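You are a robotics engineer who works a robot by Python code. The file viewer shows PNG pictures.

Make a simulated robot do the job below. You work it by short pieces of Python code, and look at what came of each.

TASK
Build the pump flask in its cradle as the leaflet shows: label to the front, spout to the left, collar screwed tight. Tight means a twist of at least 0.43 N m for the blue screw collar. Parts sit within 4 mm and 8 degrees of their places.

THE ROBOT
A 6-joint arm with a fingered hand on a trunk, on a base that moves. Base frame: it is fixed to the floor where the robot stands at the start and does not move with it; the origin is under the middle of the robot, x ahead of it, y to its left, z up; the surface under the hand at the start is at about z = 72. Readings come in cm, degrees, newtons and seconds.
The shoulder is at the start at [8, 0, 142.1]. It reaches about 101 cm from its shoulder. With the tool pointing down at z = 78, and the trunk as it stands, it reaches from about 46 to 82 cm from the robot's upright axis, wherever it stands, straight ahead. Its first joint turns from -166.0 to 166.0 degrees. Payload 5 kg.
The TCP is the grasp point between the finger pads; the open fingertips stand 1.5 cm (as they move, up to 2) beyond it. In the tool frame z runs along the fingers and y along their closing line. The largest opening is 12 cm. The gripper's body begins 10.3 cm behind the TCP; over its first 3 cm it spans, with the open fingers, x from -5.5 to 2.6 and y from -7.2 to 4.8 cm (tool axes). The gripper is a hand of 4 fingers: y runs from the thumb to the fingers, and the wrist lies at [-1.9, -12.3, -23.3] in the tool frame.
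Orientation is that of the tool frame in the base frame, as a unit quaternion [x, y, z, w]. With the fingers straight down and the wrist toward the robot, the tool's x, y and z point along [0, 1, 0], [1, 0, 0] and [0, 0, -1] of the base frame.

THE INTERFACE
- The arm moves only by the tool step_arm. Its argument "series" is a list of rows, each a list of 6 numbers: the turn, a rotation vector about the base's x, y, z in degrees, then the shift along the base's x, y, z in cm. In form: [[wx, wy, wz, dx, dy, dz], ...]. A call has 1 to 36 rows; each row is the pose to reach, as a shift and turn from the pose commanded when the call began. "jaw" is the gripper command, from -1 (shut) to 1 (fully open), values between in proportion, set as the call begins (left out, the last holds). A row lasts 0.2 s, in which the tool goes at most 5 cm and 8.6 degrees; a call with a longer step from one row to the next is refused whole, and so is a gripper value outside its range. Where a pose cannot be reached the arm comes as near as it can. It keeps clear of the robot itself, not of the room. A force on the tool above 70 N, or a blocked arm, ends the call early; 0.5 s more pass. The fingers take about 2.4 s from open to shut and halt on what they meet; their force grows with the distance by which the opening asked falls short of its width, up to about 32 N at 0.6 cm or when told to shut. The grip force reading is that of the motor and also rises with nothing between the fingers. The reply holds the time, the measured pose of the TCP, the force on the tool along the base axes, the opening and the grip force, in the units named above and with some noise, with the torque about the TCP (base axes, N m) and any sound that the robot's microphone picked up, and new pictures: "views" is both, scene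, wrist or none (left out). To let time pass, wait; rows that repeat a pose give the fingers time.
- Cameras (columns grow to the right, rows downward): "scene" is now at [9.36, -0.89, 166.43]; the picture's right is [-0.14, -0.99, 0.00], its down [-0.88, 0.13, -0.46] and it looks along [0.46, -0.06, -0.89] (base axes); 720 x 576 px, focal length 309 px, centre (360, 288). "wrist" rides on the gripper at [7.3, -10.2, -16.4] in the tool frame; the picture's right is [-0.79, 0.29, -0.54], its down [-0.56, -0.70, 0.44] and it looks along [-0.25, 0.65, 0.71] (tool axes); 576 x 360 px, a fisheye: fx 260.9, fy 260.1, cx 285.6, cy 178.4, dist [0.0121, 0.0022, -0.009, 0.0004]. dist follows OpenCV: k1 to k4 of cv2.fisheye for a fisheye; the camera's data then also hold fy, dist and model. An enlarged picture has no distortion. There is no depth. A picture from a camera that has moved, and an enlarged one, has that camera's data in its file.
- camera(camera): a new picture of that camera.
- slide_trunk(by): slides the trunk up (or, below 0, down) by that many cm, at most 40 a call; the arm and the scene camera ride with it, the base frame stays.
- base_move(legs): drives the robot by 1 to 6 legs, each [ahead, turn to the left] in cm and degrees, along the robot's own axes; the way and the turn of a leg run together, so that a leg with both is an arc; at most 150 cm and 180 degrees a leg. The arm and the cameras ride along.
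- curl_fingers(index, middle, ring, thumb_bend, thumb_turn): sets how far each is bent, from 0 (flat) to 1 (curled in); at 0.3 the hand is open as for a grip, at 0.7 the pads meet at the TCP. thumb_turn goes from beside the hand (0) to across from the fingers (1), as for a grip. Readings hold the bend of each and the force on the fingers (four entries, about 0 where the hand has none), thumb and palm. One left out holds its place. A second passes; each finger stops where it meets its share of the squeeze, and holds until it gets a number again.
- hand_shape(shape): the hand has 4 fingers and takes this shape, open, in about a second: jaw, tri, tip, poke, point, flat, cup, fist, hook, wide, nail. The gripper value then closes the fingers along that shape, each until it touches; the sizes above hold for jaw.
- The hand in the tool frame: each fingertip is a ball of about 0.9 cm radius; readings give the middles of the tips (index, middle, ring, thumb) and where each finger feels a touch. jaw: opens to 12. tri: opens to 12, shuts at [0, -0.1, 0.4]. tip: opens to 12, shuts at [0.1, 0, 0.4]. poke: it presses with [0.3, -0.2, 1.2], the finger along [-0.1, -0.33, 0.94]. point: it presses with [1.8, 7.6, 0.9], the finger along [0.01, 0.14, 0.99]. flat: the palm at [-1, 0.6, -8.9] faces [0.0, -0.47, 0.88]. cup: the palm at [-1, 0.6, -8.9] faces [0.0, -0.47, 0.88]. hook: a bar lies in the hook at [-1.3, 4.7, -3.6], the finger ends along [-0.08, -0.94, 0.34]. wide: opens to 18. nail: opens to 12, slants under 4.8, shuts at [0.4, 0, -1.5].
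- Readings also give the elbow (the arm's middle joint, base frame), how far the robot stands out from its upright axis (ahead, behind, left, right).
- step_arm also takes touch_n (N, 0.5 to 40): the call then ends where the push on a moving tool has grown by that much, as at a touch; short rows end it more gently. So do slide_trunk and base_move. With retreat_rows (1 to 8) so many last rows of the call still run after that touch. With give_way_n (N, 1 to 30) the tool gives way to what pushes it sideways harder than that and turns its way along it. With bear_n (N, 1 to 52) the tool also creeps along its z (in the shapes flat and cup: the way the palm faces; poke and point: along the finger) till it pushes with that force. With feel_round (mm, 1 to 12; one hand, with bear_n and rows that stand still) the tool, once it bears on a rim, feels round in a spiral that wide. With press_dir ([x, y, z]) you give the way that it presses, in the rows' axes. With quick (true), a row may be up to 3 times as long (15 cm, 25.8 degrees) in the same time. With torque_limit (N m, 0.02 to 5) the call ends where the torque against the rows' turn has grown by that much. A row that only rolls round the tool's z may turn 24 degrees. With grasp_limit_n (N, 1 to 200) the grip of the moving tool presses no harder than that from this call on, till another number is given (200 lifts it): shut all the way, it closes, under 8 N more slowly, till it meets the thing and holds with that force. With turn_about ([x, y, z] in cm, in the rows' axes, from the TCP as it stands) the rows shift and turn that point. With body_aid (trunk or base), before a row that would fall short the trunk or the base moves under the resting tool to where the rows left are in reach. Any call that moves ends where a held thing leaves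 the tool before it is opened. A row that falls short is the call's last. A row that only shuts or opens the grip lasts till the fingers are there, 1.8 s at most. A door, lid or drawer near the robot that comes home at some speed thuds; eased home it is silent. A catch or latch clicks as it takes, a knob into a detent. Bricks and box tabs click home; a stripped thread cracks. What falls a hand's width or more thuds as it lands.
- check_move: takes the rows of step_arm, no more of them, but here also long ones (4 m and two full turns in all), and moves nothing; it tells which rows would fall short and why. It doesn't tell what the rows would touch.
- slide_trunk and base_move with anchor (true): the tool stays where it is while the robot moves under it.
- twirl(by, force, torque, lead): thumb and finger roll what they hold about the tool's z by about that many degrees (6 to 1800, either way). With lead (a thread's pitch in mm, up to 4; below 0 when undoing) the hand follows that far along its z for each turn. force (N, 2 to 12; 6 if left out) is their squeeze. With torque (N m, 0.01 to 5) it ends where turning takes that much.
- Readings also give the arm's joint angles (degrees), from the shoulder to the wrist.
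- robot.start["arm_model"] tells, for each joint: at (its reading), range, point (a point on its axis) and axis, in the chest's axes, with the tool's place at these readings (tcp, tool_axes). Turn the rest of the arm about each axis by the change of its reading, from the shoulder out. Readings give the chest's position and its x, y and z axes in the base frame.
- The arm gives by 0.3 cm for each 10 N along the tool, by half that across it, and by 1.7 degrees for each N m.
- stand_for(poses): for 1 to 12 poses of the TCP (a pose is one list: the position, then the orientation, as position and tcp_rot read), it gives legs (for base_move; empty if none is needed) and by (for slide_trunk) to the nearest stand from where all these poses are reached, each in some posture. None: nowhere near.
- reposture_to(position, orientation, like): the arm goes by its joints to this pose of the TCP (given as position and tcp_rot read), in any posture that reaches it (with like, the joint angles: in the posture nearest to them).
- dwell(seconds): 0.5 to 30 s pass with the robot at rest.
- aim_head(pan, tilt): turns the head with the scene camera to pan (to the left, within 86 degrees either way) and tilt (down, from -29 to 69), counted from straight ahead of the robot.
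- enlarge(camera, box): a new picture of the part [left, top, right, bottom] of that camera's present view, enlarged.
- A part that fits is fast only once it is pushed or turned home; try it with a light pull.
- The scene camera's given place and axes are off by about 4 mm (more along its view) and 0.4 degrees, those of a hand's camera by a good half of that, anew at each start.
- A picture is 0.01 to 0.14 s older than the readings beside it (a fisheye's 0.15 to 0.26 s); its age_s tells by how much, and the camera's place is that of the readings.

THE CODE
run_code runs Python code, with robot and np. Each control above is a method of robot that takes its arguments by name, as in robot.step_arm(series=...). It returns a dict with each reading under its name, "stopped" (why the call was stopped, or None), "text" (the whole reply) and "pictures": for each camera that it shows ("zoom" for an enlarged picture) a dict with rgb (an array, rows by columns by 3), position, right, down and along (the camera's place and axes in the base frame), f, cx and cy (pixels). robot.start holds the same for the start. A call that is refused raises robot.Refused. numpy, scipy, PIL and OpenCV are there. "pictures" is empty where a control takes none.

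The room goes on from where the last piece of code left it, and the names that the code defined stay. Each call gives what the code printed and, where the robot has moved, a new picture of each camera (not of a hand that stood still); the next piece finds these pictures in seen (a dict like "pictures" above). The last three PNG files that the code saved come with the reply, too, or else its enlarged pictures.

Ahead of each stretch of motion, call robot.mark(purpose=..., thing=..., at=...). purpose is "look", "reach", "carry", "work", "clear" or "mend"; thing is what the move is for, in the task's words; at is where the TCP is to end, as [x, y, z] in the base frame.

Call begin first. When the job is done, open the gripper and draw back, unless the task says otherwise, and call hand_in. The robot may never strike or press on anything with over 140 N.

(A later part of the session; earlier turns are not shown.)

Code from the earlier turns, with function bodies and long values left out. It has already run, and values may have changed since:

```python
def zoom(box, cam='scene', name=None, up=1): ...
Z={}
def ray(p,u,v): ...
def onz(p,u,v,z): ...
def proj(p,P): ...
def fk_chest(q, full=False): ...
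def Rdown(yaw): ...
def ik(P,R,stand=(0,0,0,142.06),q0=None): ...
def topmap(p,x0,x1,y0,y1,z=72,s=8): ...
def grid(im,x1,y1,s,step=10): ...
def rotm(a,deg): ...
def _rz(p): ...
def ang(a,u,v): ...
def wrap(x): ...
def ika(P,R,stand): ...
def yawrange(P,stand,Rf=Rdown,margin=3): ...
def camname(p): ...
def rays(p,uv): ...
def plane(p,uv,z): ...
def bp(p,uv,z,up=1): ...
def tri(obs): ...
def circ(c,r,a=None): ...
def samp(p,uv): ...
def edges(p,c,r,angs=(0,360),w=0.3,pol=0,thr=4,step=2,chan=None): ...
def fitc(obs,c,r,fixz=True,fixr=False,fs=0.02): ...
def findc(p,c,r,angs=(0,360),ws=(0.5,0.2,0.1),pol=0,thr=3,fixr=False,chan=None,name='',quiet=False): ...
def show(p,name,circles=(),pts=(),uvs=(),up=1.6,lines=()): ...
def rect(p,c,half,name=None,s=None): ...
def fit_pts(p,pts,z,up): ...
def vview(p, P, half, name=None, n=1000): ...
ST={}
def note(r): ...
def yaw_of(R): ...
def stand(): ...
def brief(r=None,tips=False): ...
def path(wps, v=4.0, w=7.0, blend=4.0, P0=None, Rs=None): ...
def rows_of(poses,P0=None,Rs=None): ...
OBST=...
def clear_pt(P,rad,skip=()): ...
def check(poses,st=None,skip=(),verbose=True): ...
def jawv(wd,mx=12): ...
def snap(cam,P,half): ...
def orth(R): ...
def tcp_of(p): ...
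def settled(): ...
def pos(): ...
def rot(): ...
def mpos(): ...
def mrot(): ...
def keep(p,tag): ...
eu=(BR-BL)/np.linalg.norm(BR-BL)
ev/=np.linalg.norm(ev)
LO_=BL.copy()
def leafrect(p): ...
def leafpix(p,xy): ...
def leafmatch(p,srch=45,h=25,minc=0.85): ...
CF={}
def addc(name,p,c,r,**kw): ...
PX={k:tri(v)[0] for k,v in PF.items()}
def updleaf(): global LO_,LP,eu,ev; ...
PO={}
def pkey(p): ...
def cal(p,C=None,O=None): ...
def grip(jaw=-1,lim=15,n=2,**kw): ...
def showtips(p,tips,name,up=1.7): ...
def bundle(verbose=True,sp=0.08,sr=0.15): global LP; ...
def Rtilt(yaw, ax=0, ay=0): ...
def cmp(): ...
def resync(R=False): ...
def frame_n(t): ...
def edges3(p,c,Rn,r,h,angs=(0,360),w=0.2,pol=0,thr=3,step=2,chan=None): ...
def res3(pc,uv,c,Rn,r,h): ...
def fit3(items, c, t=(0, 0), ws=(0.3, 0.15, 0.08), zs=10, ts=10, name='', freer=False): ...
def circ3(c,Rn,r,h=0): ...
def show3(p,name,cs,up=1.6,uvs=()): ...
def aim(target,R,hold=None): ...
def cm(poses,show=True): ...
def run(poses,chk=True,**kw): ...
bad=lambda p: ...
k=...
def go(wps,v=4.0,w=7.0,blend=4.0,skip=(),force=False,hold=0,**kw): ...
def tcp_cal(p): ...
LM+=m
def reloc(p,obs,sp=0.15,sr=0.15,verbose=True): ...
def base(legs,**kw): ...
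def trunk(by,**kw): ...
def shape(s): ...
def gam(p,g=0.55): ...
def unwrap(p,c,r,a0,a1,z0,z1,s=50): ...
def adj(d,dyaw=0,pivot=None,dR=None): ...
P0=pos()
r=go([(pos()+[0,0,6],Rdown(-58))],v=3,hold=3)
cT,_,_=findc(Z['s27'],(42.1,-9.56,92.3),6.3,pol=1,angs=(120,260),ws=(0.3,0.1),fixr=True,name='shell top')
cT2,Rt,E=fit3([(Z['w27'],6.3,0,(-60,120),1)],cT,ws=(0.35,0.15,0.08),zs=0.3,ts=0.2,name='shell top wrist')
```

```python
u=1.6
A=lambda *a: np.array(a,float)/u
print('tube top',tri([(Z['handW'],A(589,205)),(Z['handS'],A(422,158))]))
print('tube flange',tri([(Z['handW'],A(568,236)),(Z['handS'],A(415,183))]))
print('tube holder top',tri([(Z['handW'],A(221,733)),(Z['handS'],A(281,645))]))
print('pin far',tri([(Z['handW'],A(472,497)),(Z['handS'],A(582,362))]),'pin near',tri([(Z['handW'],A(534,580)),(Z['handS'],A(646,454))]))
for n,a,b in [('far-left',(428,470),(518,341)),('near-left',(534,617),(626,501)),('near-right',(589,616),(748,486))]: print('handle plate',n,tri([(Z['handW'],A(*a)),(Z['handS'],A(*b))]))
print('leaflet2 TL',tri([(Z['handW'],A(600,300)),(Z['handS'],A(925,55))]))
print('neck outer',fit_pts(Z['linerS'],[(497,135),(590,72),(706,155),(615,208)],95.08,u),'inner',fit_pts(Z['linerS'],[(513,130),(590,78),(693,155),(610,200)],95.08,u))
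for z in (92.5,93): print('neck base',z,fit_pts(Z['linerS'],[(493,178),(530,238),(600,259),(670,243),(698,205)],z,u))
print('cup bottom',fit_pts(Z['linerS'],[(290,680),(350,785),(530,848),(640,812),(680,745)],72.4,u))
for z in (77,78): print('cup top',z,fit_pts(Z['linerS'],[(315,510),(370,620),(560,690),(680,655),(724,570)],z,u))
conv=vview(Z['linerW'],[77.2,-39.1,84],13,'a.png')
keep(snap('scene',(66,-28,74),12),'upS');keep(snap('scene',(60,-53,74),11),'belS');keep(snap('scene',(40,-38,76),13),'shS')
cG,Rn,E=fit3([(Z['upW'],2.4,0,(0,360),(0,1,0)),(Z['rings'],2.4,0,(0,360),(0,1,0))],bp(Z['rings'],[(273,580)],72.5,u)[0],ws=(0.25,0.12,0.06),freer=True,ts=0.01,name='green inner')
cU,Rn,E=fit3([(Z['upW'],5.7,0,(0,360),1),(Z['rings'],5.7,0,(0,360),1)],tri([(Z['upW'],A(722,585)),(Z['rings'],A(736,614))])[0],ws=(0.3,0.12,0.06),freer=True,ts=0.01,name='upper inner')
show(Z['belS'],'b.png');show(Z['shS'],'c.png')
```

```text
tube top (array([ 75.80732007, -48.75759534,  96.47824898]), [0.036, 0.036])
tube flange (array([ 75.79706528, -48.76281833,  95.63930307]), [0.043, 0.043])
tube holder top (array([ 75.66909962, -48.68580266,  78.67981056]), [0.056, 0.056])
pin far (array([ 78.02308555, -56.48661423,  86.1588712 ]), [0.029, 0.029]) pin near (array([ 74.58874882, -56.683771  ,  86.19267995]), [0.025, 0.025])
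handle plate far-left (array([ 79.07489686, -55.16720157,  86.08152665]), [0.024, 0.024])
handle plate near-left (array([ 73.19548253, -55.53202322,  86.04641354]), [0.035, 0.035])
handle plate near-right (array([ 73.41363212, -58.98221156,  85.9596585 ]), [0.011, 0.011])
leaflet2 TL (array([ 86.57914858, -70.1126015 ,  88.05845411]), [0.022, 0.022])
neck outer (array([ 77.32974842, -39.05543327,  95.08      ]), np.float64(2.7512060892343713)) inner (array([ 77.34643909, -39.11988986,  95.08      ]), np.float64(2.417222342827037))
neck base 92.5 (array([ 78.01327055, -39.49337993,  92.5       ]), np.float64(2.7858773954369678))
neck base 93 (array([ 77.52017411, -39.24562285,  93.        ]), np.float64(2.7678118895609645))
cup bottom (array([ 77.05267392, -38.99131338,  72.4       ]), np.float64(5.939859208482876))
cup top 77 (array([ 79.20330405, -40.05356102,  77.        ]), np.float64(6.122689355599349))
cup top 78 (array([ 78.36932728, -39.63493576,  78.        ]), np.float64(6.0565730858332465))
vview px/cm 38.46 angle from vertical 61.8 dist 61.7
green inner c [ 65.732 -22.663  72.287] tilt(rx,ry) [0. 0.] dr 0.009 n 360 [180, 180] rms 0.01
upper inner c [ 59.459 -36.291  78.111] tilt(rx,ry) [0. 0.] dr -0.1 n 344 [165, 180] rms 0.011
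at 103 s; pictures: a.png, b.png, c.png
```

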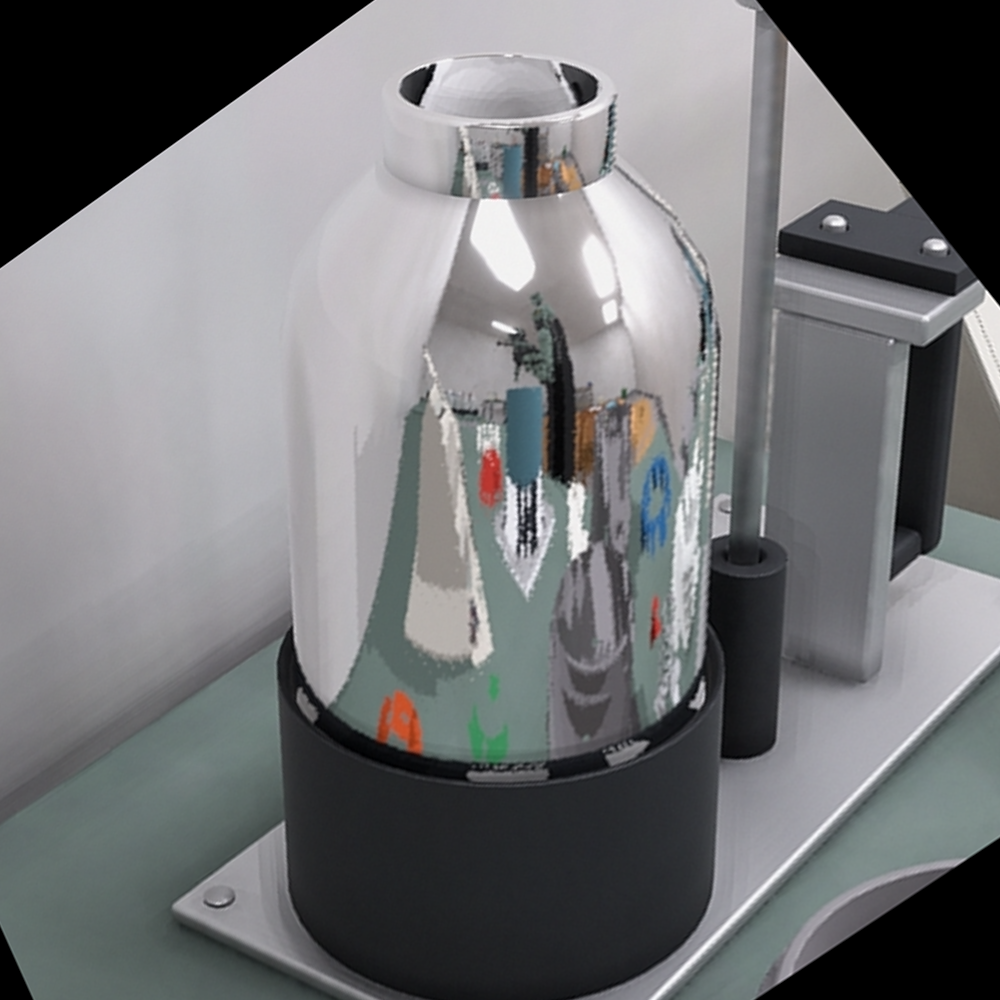

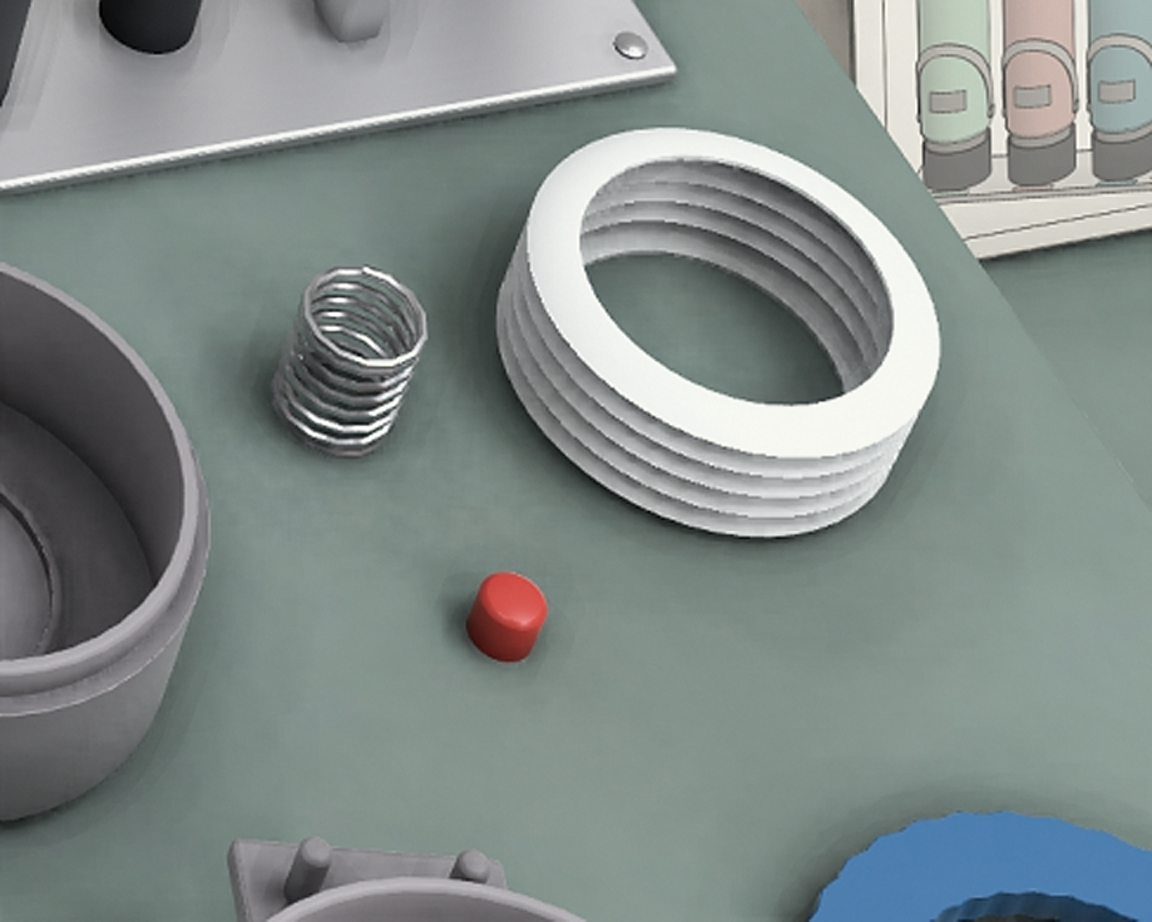

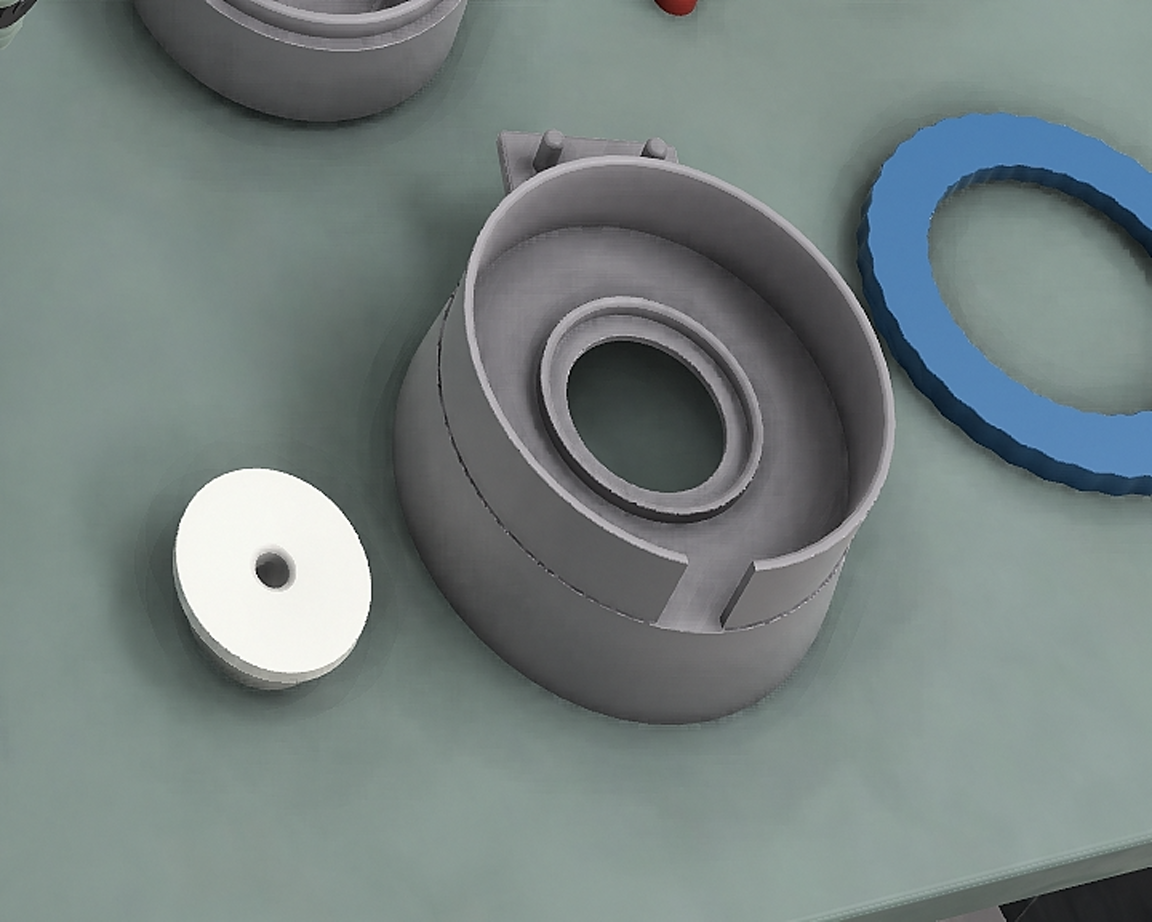

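```python
p=keep(zoom([440,470,600,576],name='a.png',up=1.4),'legs')
S=robot.camera(camera='scene')['pictures']['scene']
print([bp(S,[uv],3)[0].round(1) for uv in [(497,538),(490,530),(515,535),(508,528)]])
def yr(P,st): 
    r=yawrange(P,st,margin=2.5);return r
for bx,by,bh in [(-9,-35,0),(-9,-44,30),(-5,-40,30),(-12,-30,15),(-4,-48,35)]:
    print('stand',bx,by,bh)
    for n,P,czs in [('liner',(77.3,-39.1,94.2),(135,145)),('linerUp',(77.3,-39.1,104),(145,156)),('c125',(42.1,-9.6,125),(156,)),('c116',(42.1,-9.6,116),(156,)),('c107',(42.1,-9.6,107),(156,)),('c97',(42.1,-9.6,97),(145,156)),('orange',(80,-23.3,73.5),(118,128)),('white',(37.2,21.5,73.2),(128,140)),('tube',(75.8,-48.8,95),(135,145)),('valve',(29.9,40,74),(118,)),('handle',(76,-59,85),(125,135)),('shoulder',(39.5,-40,80),(135,145))]:
        print('   ',n,[(cz,yr(P,(bx,by,bh,cz))) for cz in czs])
```

```text
[array([ 32. , -66.2,   3. ]), array([ 35. , -64.5,   3. ]), array([ 31.9, -74.5,   3. ]), array([ 34.6, -72.7,   3. ])]
stand -9 -35 0
    liner [(135, [(-70, 40)]), (145, [(-50, 30)])]
    linerUp [(145, [(-70, 40)]), (156, [(-50, 20)])]
    c125 [(156, '-')]
    c116 [(156, [(-20, 80)])]
    c107 [(156, [(-40, 110)])]
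    c97 [(145, [(-40, 100)]), (156, [(-70, 140)])]
    orange [(118, [(-30, 30)]), (128, '-')]
    white [(128, [(-30, 130)]), (140, [(0, 90)])]
    tube [(135, [(-80, 40)]), (145, [(-60, 20)])]
    valve [(118, [(20, 90)])]
    handle [(125, [(-70, 20)]), (135, [(-50, 0)])]
    shoulder [(135, [(-80, 70)]), (145, [(-110, -30), (0, 110)])]
stand -9 -44 30
    liner [(135, [(-60, 40)]), (145, [(-40, 20)])]
    linerUp [(145, [(-60, 40)]), (156, [(-40, 20)])]
    c125 [(156, '-')]
    c116 [(156, [(-20, 90)])]
    c107 [(156, [(-40, 120)])]
    c97 [(145, [(-40, 120)]), (156, [(-180, -170), (-70, 180)])]
    orange [(118, [(-10, 20)]), (128, '-')]
    white [(128, [(-10, 110)]), (140, [(40, 60)])]
    tube [(135, [(-70, 40)]), (145, [(-60, 20)])]
    valve [(118, '-')]
    handle [(125, [(-70, 20)]), (135, [(-50, 0)])]
    shoulder [(135, [(-80, 80)]), (145, [(-110, 110)])]
stand -5 -40 30
    liner [(135, [(-80, 60)]), (145, [(-70, 40)])]
    linerUp [(145, [(-80, 60)]), (156, [(-60, 40)])]
    c125 [(156, '-')]
    c116 [(156, [(-10, 80)])]
    c107 [(156, [(-40, 110)])]
    c97 [(145, [(-30, 100)]), (156, [(-60, 140)])]
    orange [(118, [(-50, 50)]), (128, [(-20, 20)])]
    white [(128, [(-30, 130)]), (140, [(0, 100)])]
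    tube [(135, [(-90, 50)]), (145, [(-80, 40)])]
    valve [(118, [(20, 100)])]
    handle [(125, [(-90, 30)]), (135, [(-70, 20)])]
    shoulder [(135, [(-80, -50), (20, 70)]), (145, [(-110, -60), (30, 100)])]
stand -12 -30 15
    liner [(135, [(-50, 20)]), (145, '-')]
    linerUp [(145, [(-50, 20)]), (156, '-')]
    c125 [(156, '-')]
    c116 [(156, [(-30, 70)])]
    c107 [(156, [(-50, 100)])]
    c97 [(145, [(-50, 100)]), (156, [(-80, 130)])]
    orange [(118, '-'), (128, '-')]
    white [(128, [(-60, 140)]), (140, [(-20, 100)])]
    tube [(135, [(-60, 10)]), (145, '-')]
    valve [(118, [(-10, 120)])]
    handle [(125, '-'), (135, '-')]
    shoulder [(135, [(-100, 70)]), (145, [(-130, 110)])]
stand -4 -48 35
    liner [(135, [(-80, 70)]), (145, [(-60, 50)])]
    linerUp [(145, [(-80, 70)]), (156, [(-60, 50)])]
    c125 [(156, '-')]
    c116 [(156, [(-10, 100)])]
    c107 [(156, [(-30, 120)])]
    c97 [(145, [(-30, 120)]), (156, [(-60, 160)])]
    orange [(118, [(-40, 50)]), (128, [(-10, 20)])]
    white [(128, [(0, 110)]), (140, '-')]
    tube [(135, [(-90, 70)]), (145, [(-80, 50)])]
    valve [(118, '-')]
    handle [(125, [(-90, 50)]), (135, [(-80, 40)])]
    shoulder [(135, [(-70, -40), (40, 80)]), (145, [(-90, -50), (40, 110)])]
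at 103 s; pictures: a.png
```

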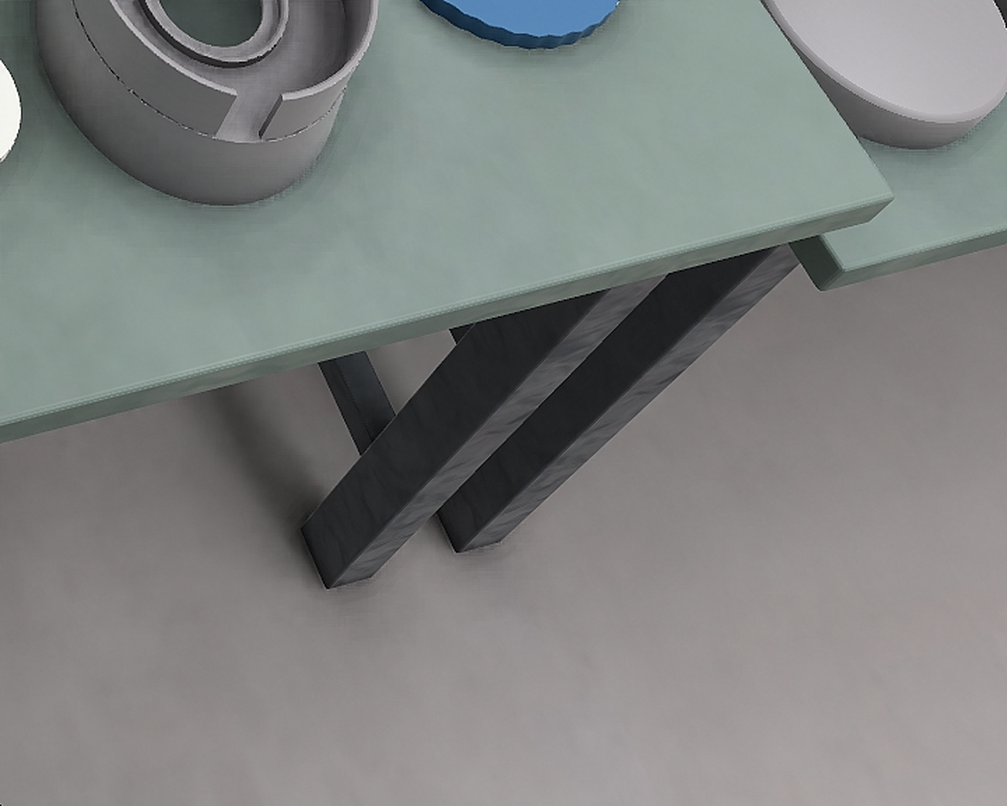

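```python
Wf=robot.camera(camera='wrist')['pictures']['wrist'];Wf['cam']='wrist'
for uv in [(417,283),(400,345),(450,335)]:
    print(uv,[bp(Wf,[uv],z)[0].round(0) for z in (0,20,35)])
p=keep(zoom([330,230,480,360],cam='wrist',name='a.png',up=1.5),'box')
for d in (45,50,55,60,65,70,75):
    zs=[z for z in range(100,140) if (k:=ika((8+d,0,z),Rdown(0),(0,0,0,156))) and k['margin']>2]
    print(d,max(zs) if zs else None,end='; ')
```

```text
(417, 283) [array([ -61., -171.,    0.]), array([ -43., -140.,   20.]), array([ -29., -117.,   35.])]
(400, 345) [array([ -77., -115.,    0.]), array([-56., -95.,  20.]), array([-40., -79.,  35.])]
(450, 335) [array([-138., -182.,    0.]), array([-106., -149.,   20.]), array([ -82., -125.,   35.])]
45 121; 50 123; 55 125; 60 129; 65 135; 70 139; 75 139;
at 103 s; pictures: a.png
```

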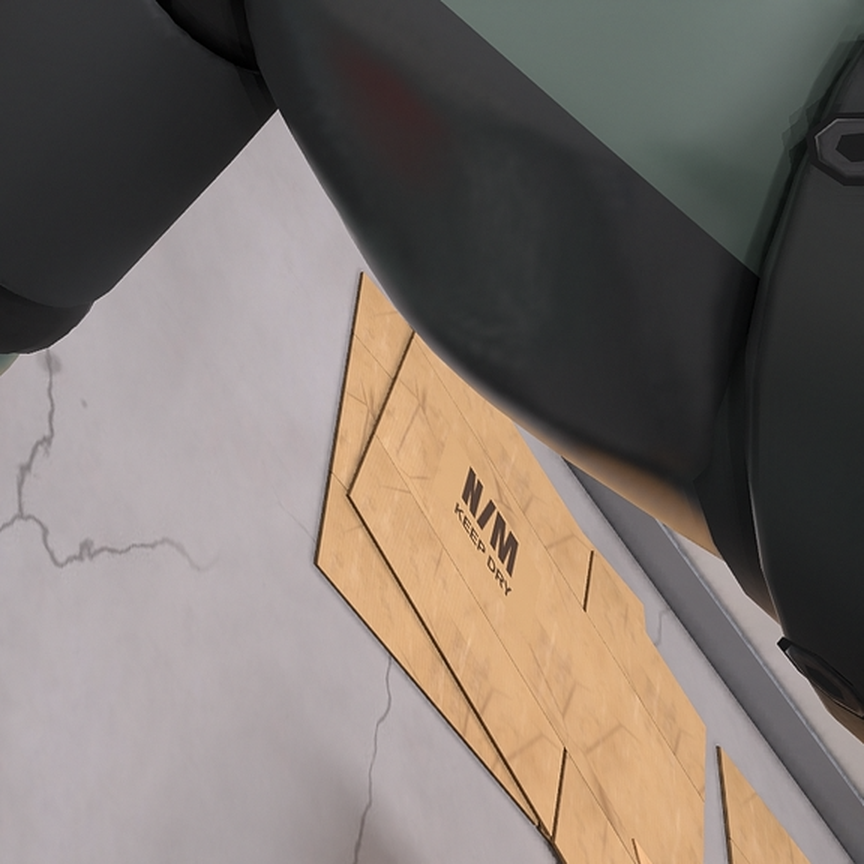

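```python
OBST.update({'liner':('cyl',77.2,-39.1,5.9,95.2),'tube':('cyl',75.8,-48.8,1.2,96.6),'handle':('cyl',76.2,-57.5,4.5,86.4),'upper':('cyl',59.45,-36.3,6.4,78.3),'stack':('cyl',42.07,-9.62,6.7,92.6)})
LEAF=np.array([LO_+a*eu+b*ev for a in np.linspace(0,42.5,25) for b in np.linspace(0,29.5,18)]);print(LEAF[[0,17,-18,-1]].round(1))
robot.mark(purpose='reach',thing='glass liner',at=[77.3,-39.1,94.5])
PO.clear()
r=base([[0,-88],[38,0],[0,103]])
```

```text
[[ 53.2  24.4  72.6]
 [ 67.7  27.3  98.1]
 [ 61.9 -17.2  72.4]
 [ 76.3 -14.3  98. ]]
t115.0 p[43.59, -32.92, 96.86] yaw-42.5 zax[ 0.2 -0.1] F[-0.6, 0.3, -0.1] T[0.0, 0.0, -0.01] w15.14 gf0.0 ff[0.0, 0.1, 0.1, 0.0, 0.0, 0.1] stop=None
[-8.94, -37.67, 15.8] [-8.71, -38.01, 142.01]
at 115 s; pictures: scene, wrist
```

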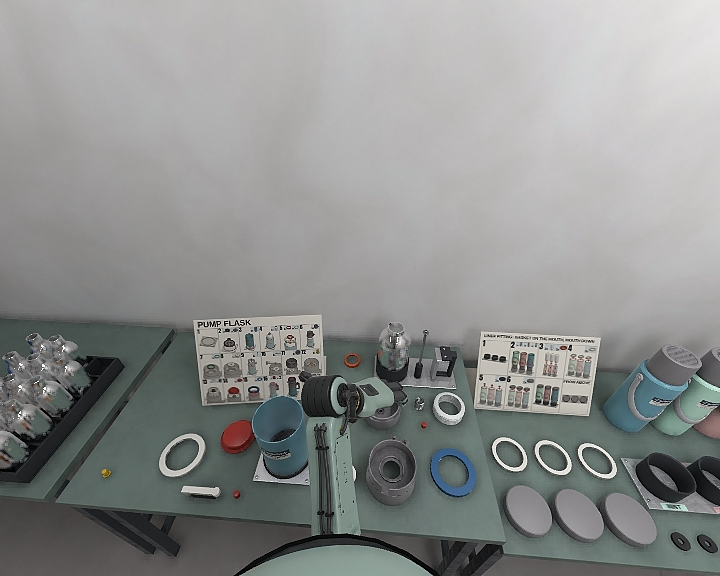

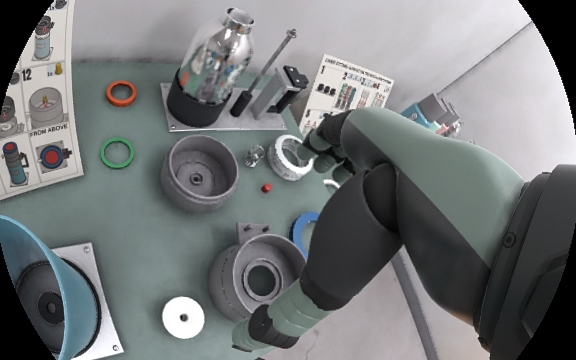

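```python
def stand(): c=ST['chest position'];a=np.array(ST['chest axes']);return (c[0],c[1],np.degrees(np.arctan2(a[0][1],a[0][0])),c[2])
print(stand())
keep(zoom([190,310,290,390]),'L1');keep(zoom([235,310,335,390]),'L2')
for k in ['L1','L2']:
    m=leafmatch(Z[k],srch=20);LM+=m;print(k,[len(x[1]) for x in m])
keep(snap('scene',(42,-9.5,82),13),'s28');keep(snap('scene',(37.2,21.5,73),8),'whiteS2');keep(snap('scene',(77,-46,84),14),'linerS2')
for n,P,h in [('shS2',(40,-41,77),10),('colS2',(44,-58.5,73),8),('belS2',(61,-54,74),9),('spoutS2',(28,6,73),9),('valveS2',(29.9,40,73),4),('orS2',(74,-23,73),11),('butS2',(45,7,73),7)]: keep(snap('scene',P,h),n)
for n,P,h in [('shW2',(40,-41,78),10),('plugW2',(38,-27,74),4.5),('upW2',(59.5,-36.3,76),8),('belW2',(61,-52,74),8),('orW2',(80,-23,73),4.5),('grW2',(65.7,-22.7,72.4),4.5),('linerW2',(77,-44,84),14)]: keep(snap('wrist',P,h),n)
addc('white_in',Z['whiteS2'],CF['white_in']['c'],CF['white_in']['r'],pol=1,ws=(0.3,0.15,0.08))
show(Z['s28'],'a.png',[((42.07,-9.62,92.55),6.3)],pts=list(PX.values()));show(Z['linerS2'],'b.png',[((77.32,-39.1,95.08),2.42)],pts=[(75.8,-48.76,96.48),(78.02,-56.49,86.16),(74.59,-56.68,86.19),(71.12,-33.71,72.45)]);show(Z['shW2'],'c.png')
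```

```text
(-8.71, -38.01, np.float64(15.551100126352905), 142.01)
L1 [50, 45, 30, 28]
L2 [26, 26, 54, 39]
white_in/whiteS2 c [37.159 21.43  73.401] r 4.64 n 179 / 180 rms 0.007
at 115 s; pictures: a.png, b.png, c.png
```

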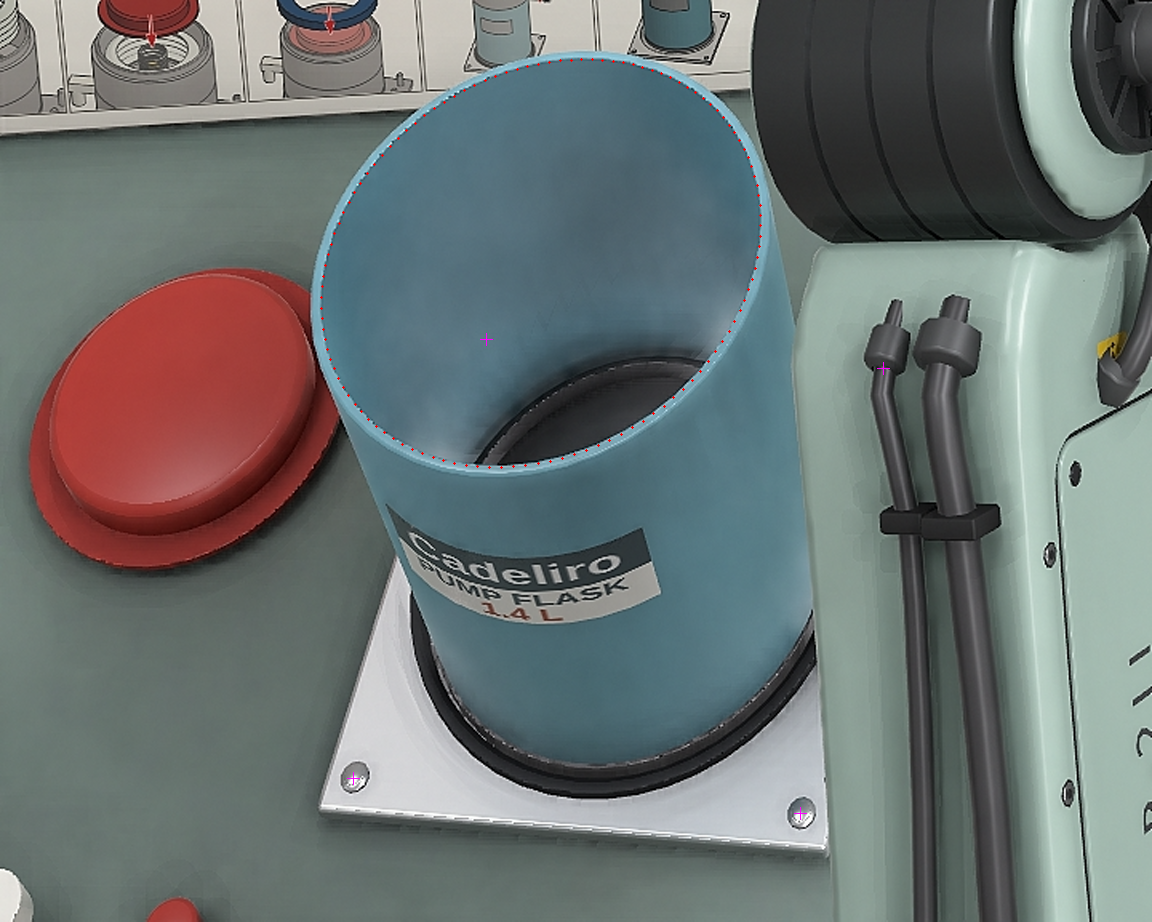

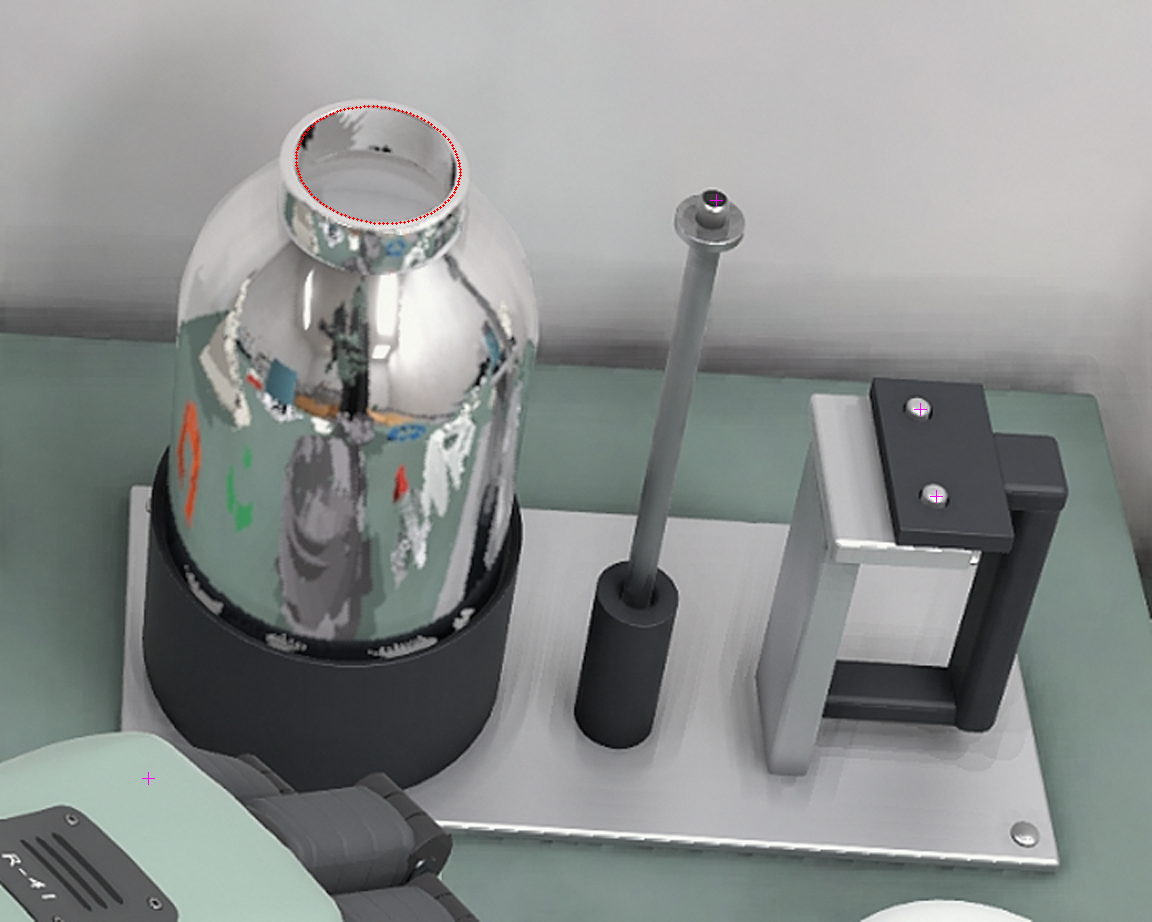

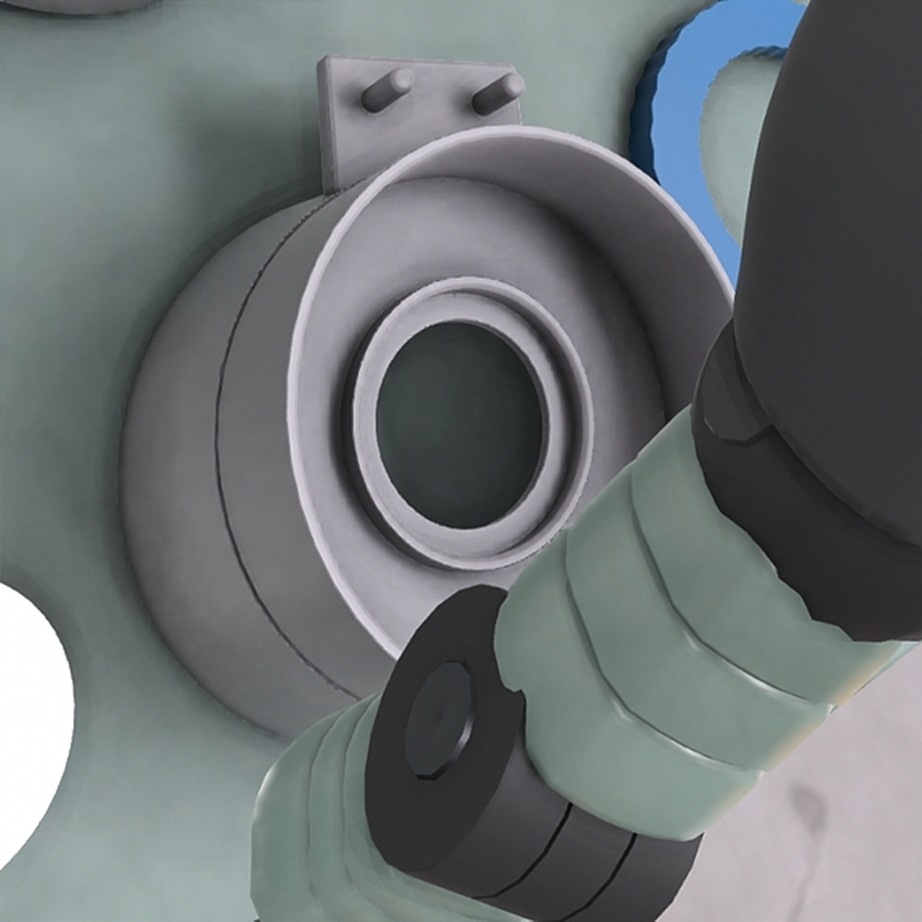

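```python
cL=np.array([77.32,-39.08,95.08])
shape('tri')
Rg=Rtilt(0,0.8);T=np.array([cL[0],cL[1],98.0])
r=go([([60,-36,101.5],-20),(T+[-2,0,3],Rg),(T,Rg)],jaw=jawv(7.3),hold=3,skip=('liner',),grasp_limit_n=200);brief(r,True);cmp()
pw=keep(snap('wrist',cL,5.5),'w29');P,R=tcp_of(pw)
show(pw,'a.png',[(cL,2.42),(cL,2.75),(cL-[0,0,1.85],2.75)])
```

```text
t115.9 p[43.59, -32.96, 96.87] yaw-42.5 zax[0.1 0. ] F[0.2, 0.2, 0.6] T[0.01, -0.01, -0.04] w11.8 gf0.0 ff[0.1, 0.0, 0.1, 0.1, 0.1, 0.1] stop=None
   tips [[1.12, 6.79, 0.45], [-1.13, 6.94, 0.44], [-3.35, -0.81, -5.9], [0.21, -6.95, 0.2]] bend [0.31, 0.3, 0.92, 0.3, 0.96]
n 12 joint margin (np.float64(10.9), 0, [1.0, 5.0, 0.0, 124.0, -31.0, -104.0, 40.0]) arm clear (np.float64(9.7), 11, 'palm', 'tube') open-finger clear (np.float64(6.0), 7, 'tube')
t119.2 p[77.57, -39.16, 97.81] yaw-0.0 zax[0.8 0.3] F[-0.5, -0.3, 1.0] T[0.01, 0.04, -0.01] w7.3 gf0.0 ff[0.1, 0.0, 0.0, 0.0, 0.1, 0.0] stop=None
   > mean force: [0.12, -0.29, 0.0]
   > joints allow a turn about the tool's z of: [60.0, -40.0]
t119.2 p[77.57, -39.16, 97.81] yaw-0.0 zax[0.8 0.3] F[-0.5, -0.3, 1.0] T[0.01, 0.04, -0.01] w7.3 gf0.0 ff[0.1, 0.0, 0.0, 0.0, 0.1, 0.0] stop=None
   tips [[1.16, 4.7, 0.47], [-1.09, 4.58, 0.48], [-3.38, -0.85, -6.5], [0.01, -4.66, 0.31]] bend [0.45, 0.46, 0.95, 0.46, 0.99]
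   > mean force: [0.12, -0.29, 0.0]
   > joints allow a turn about the tool's z of: [60.0, -40.0]
cmd [ 77.32 -39.08  98.  ] read-cmd [ 0.25 -0.08 -0.19] cam-cmd [-0.03 -0.22 -0.  ] fk-cmd [ 0.13 -0.19 -0.25] rot cam-cmd [ 0.25 -0.17 -0.19] rot read-cmd [ 0.32 -0.01  0.  ] [-8.7, -38.01, 142.01] [-8.94, -37.67, 15.7]
at 119 s; pictures: scene, wrist, a.png
```

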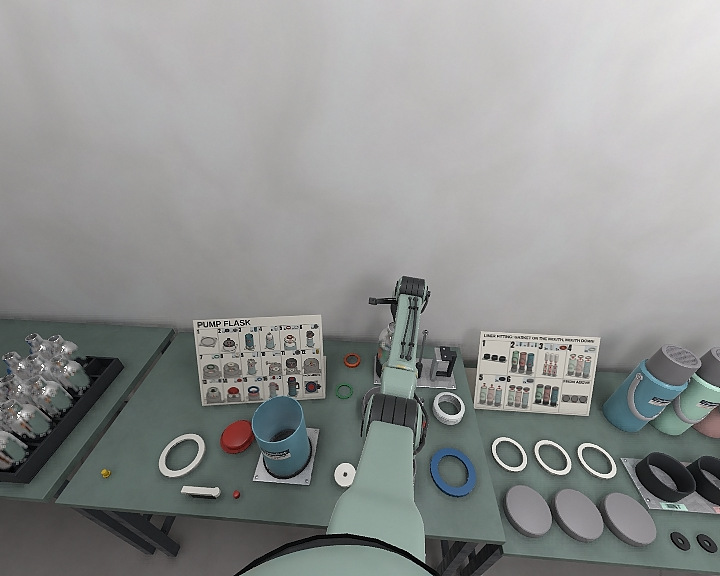

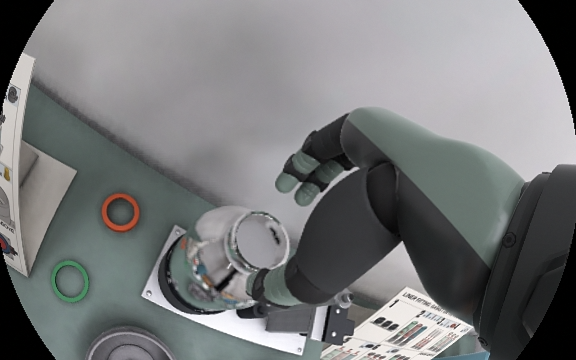

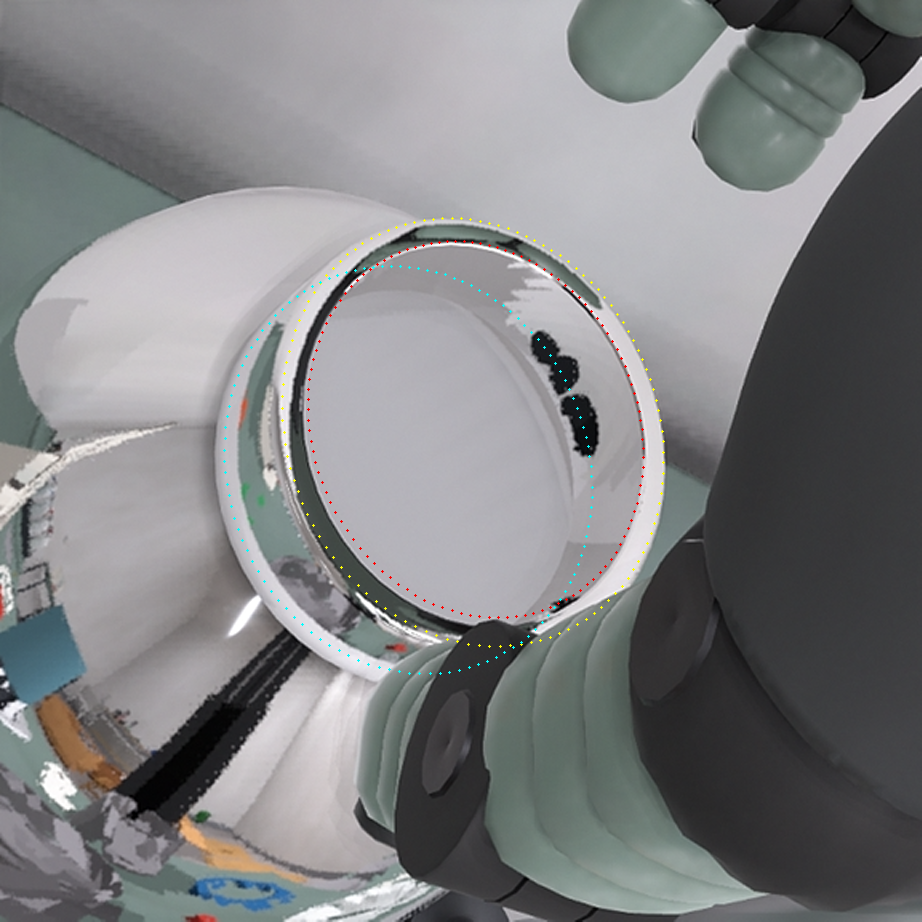

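```python
keep(snap('wrist',(80,-23,73),4.2),'orW3');keep(snap('wrist',(65.7,-22.7,72.4),4.2),'grW3');keep(snap('scene',(38,-27,74),5),'plugS2')
resync()
r=go([([77.27,-39.06,96.8],None),([77.27,-39.06,94.55],None)],v=1.4,skip=('liner',),jaw=jawv(6.9))
r=grip(lim=13,n=5)
if r['gripper_force']<10: r=note(robot.dwell(seconds=0.6));brief(r,True)
```

```text
n 5 joint margin (np.float64(49.1), 0, [20.0, 46.0, 0.0, 58.0, 3.0, -66.0, -5.0]) arm clear (np.float64(6.9), 4, 'palm', 'tube') open-finger clear (np.float64(8.1), 0, 'tube')
t120.6 p[77.59, -38.93, 94.47] yaw-0.0 zax[0.8 0.3] F[0.0, 0.2, 0.2] T[-0.01, -0.01, -0.02] w6.78 gf0.1 ff[0.0, 0.0, 0.0, 0.0, 0.0, 0.0] stop=None
   > joints allow a turn about the tool's z of: [60.0, -40.0]
t122.7 p[77.6, -38.99, 94.52] yaw-0.2 zax[1.1 0.2] F[0.1, 0.1, 0.8] T[-0.01, -0.03, -0.01] w4.63 gf13.0 ff[6.7, 6.0, 0.0, 0.0, 12.0, 0.1] stop=None
   tips [[1.15, 2.9, 0.51], [-1.11, 3.09, 0.35], [-3.22, -0.67, -7.35], [0.04, -3.91, 0.36]] bend [0.57, 0.56, 1.0, 0.52, 1.0]
   > mean force: [-0.26, -0.26, 0.44]
   > touch: [[0.94, 2.31, 0.49], [-0.63, 2.87, 1.43], -, [0.0, -3.23, 0.55]]
   > joints allow a turn about the tool's z of: [60.0, -40.0]
at 123 s; pictures: scene, wrist, 351_zoom.png, 353_zoom.png, 355_zoom.png
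```

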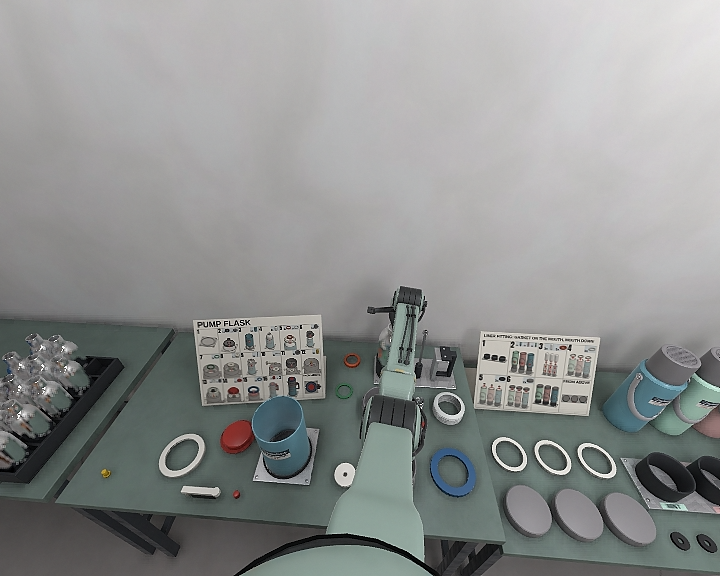

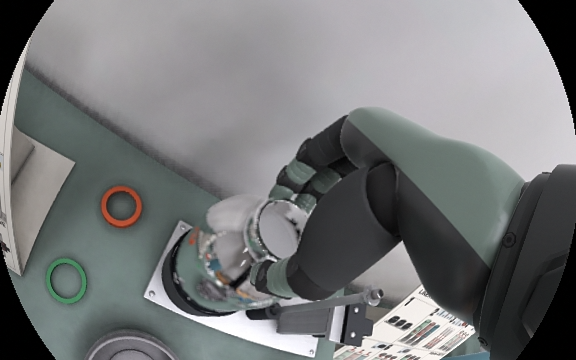

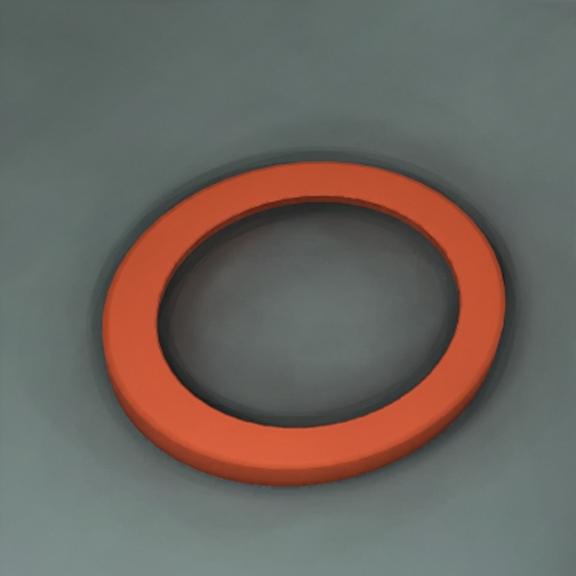

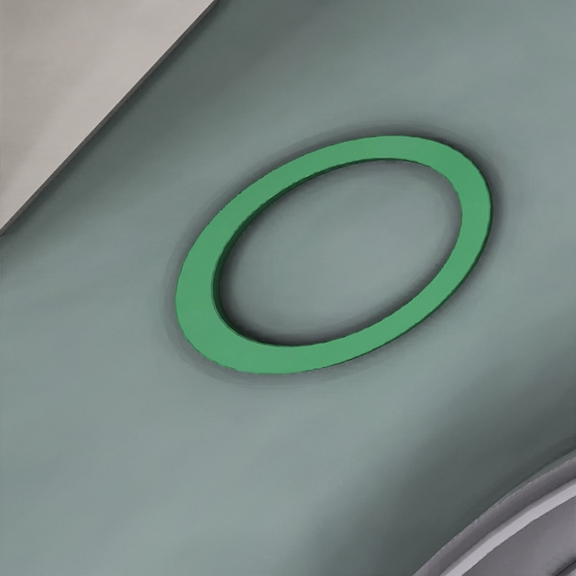

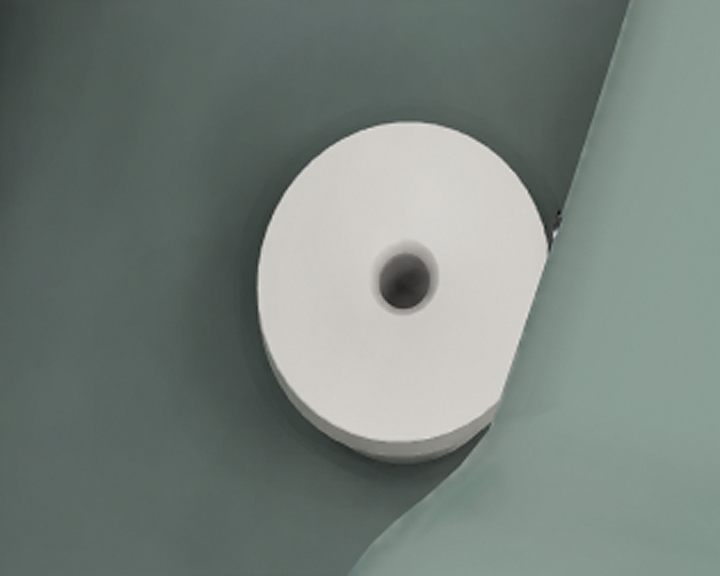

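```python
robot.mark(purpose='carry',thing='glass liner',at=[42.1,-9.6,96.0])
ps=path([(pos()+[0,0,1.5],None)],v=0.7);r=run(ps+[ps[-1]]*4);brief(r,True)
pw=keep(snap('wrist',pos()+[0,0,-3],7),'w30');P,R=tcp_of(pw)
show(pw,'a.png',[(P+R@[0.1,-0.4,-0.55],2.42)])
```

```text
t125.2 p[77.59, -38.86, 96.04] yaw-0.2 zax[ 0.8 -0. ] F[0.7, -0.5, -2.9] T[-0.09, -0.21, 0.03] w4.59 gf12.9 ff[8.1, 6.6, 0.0, 0.0, 11.6, 0.0] stop=None
   tips [[1.15, 2.9, 0.51], [-1.11, 3.09, 0.35], [-3.29, -0.46, -7.84], [0.04, -3.81, 0.3]] bend [0.56, 0.56, 1.0, 0.55, 1.0]
   > mean force: [0.65, -0.37, -3.38]
   > touch: [[0.87, 2.27, 0.5], [-0.59, 2.79, 1.3], -, [0.13, -3.16, 0.39]]
   > joints allow a turn about the tool's z of: [60.0, -40.0]
at 125 s; pictures: scene, wrist, a.png
```

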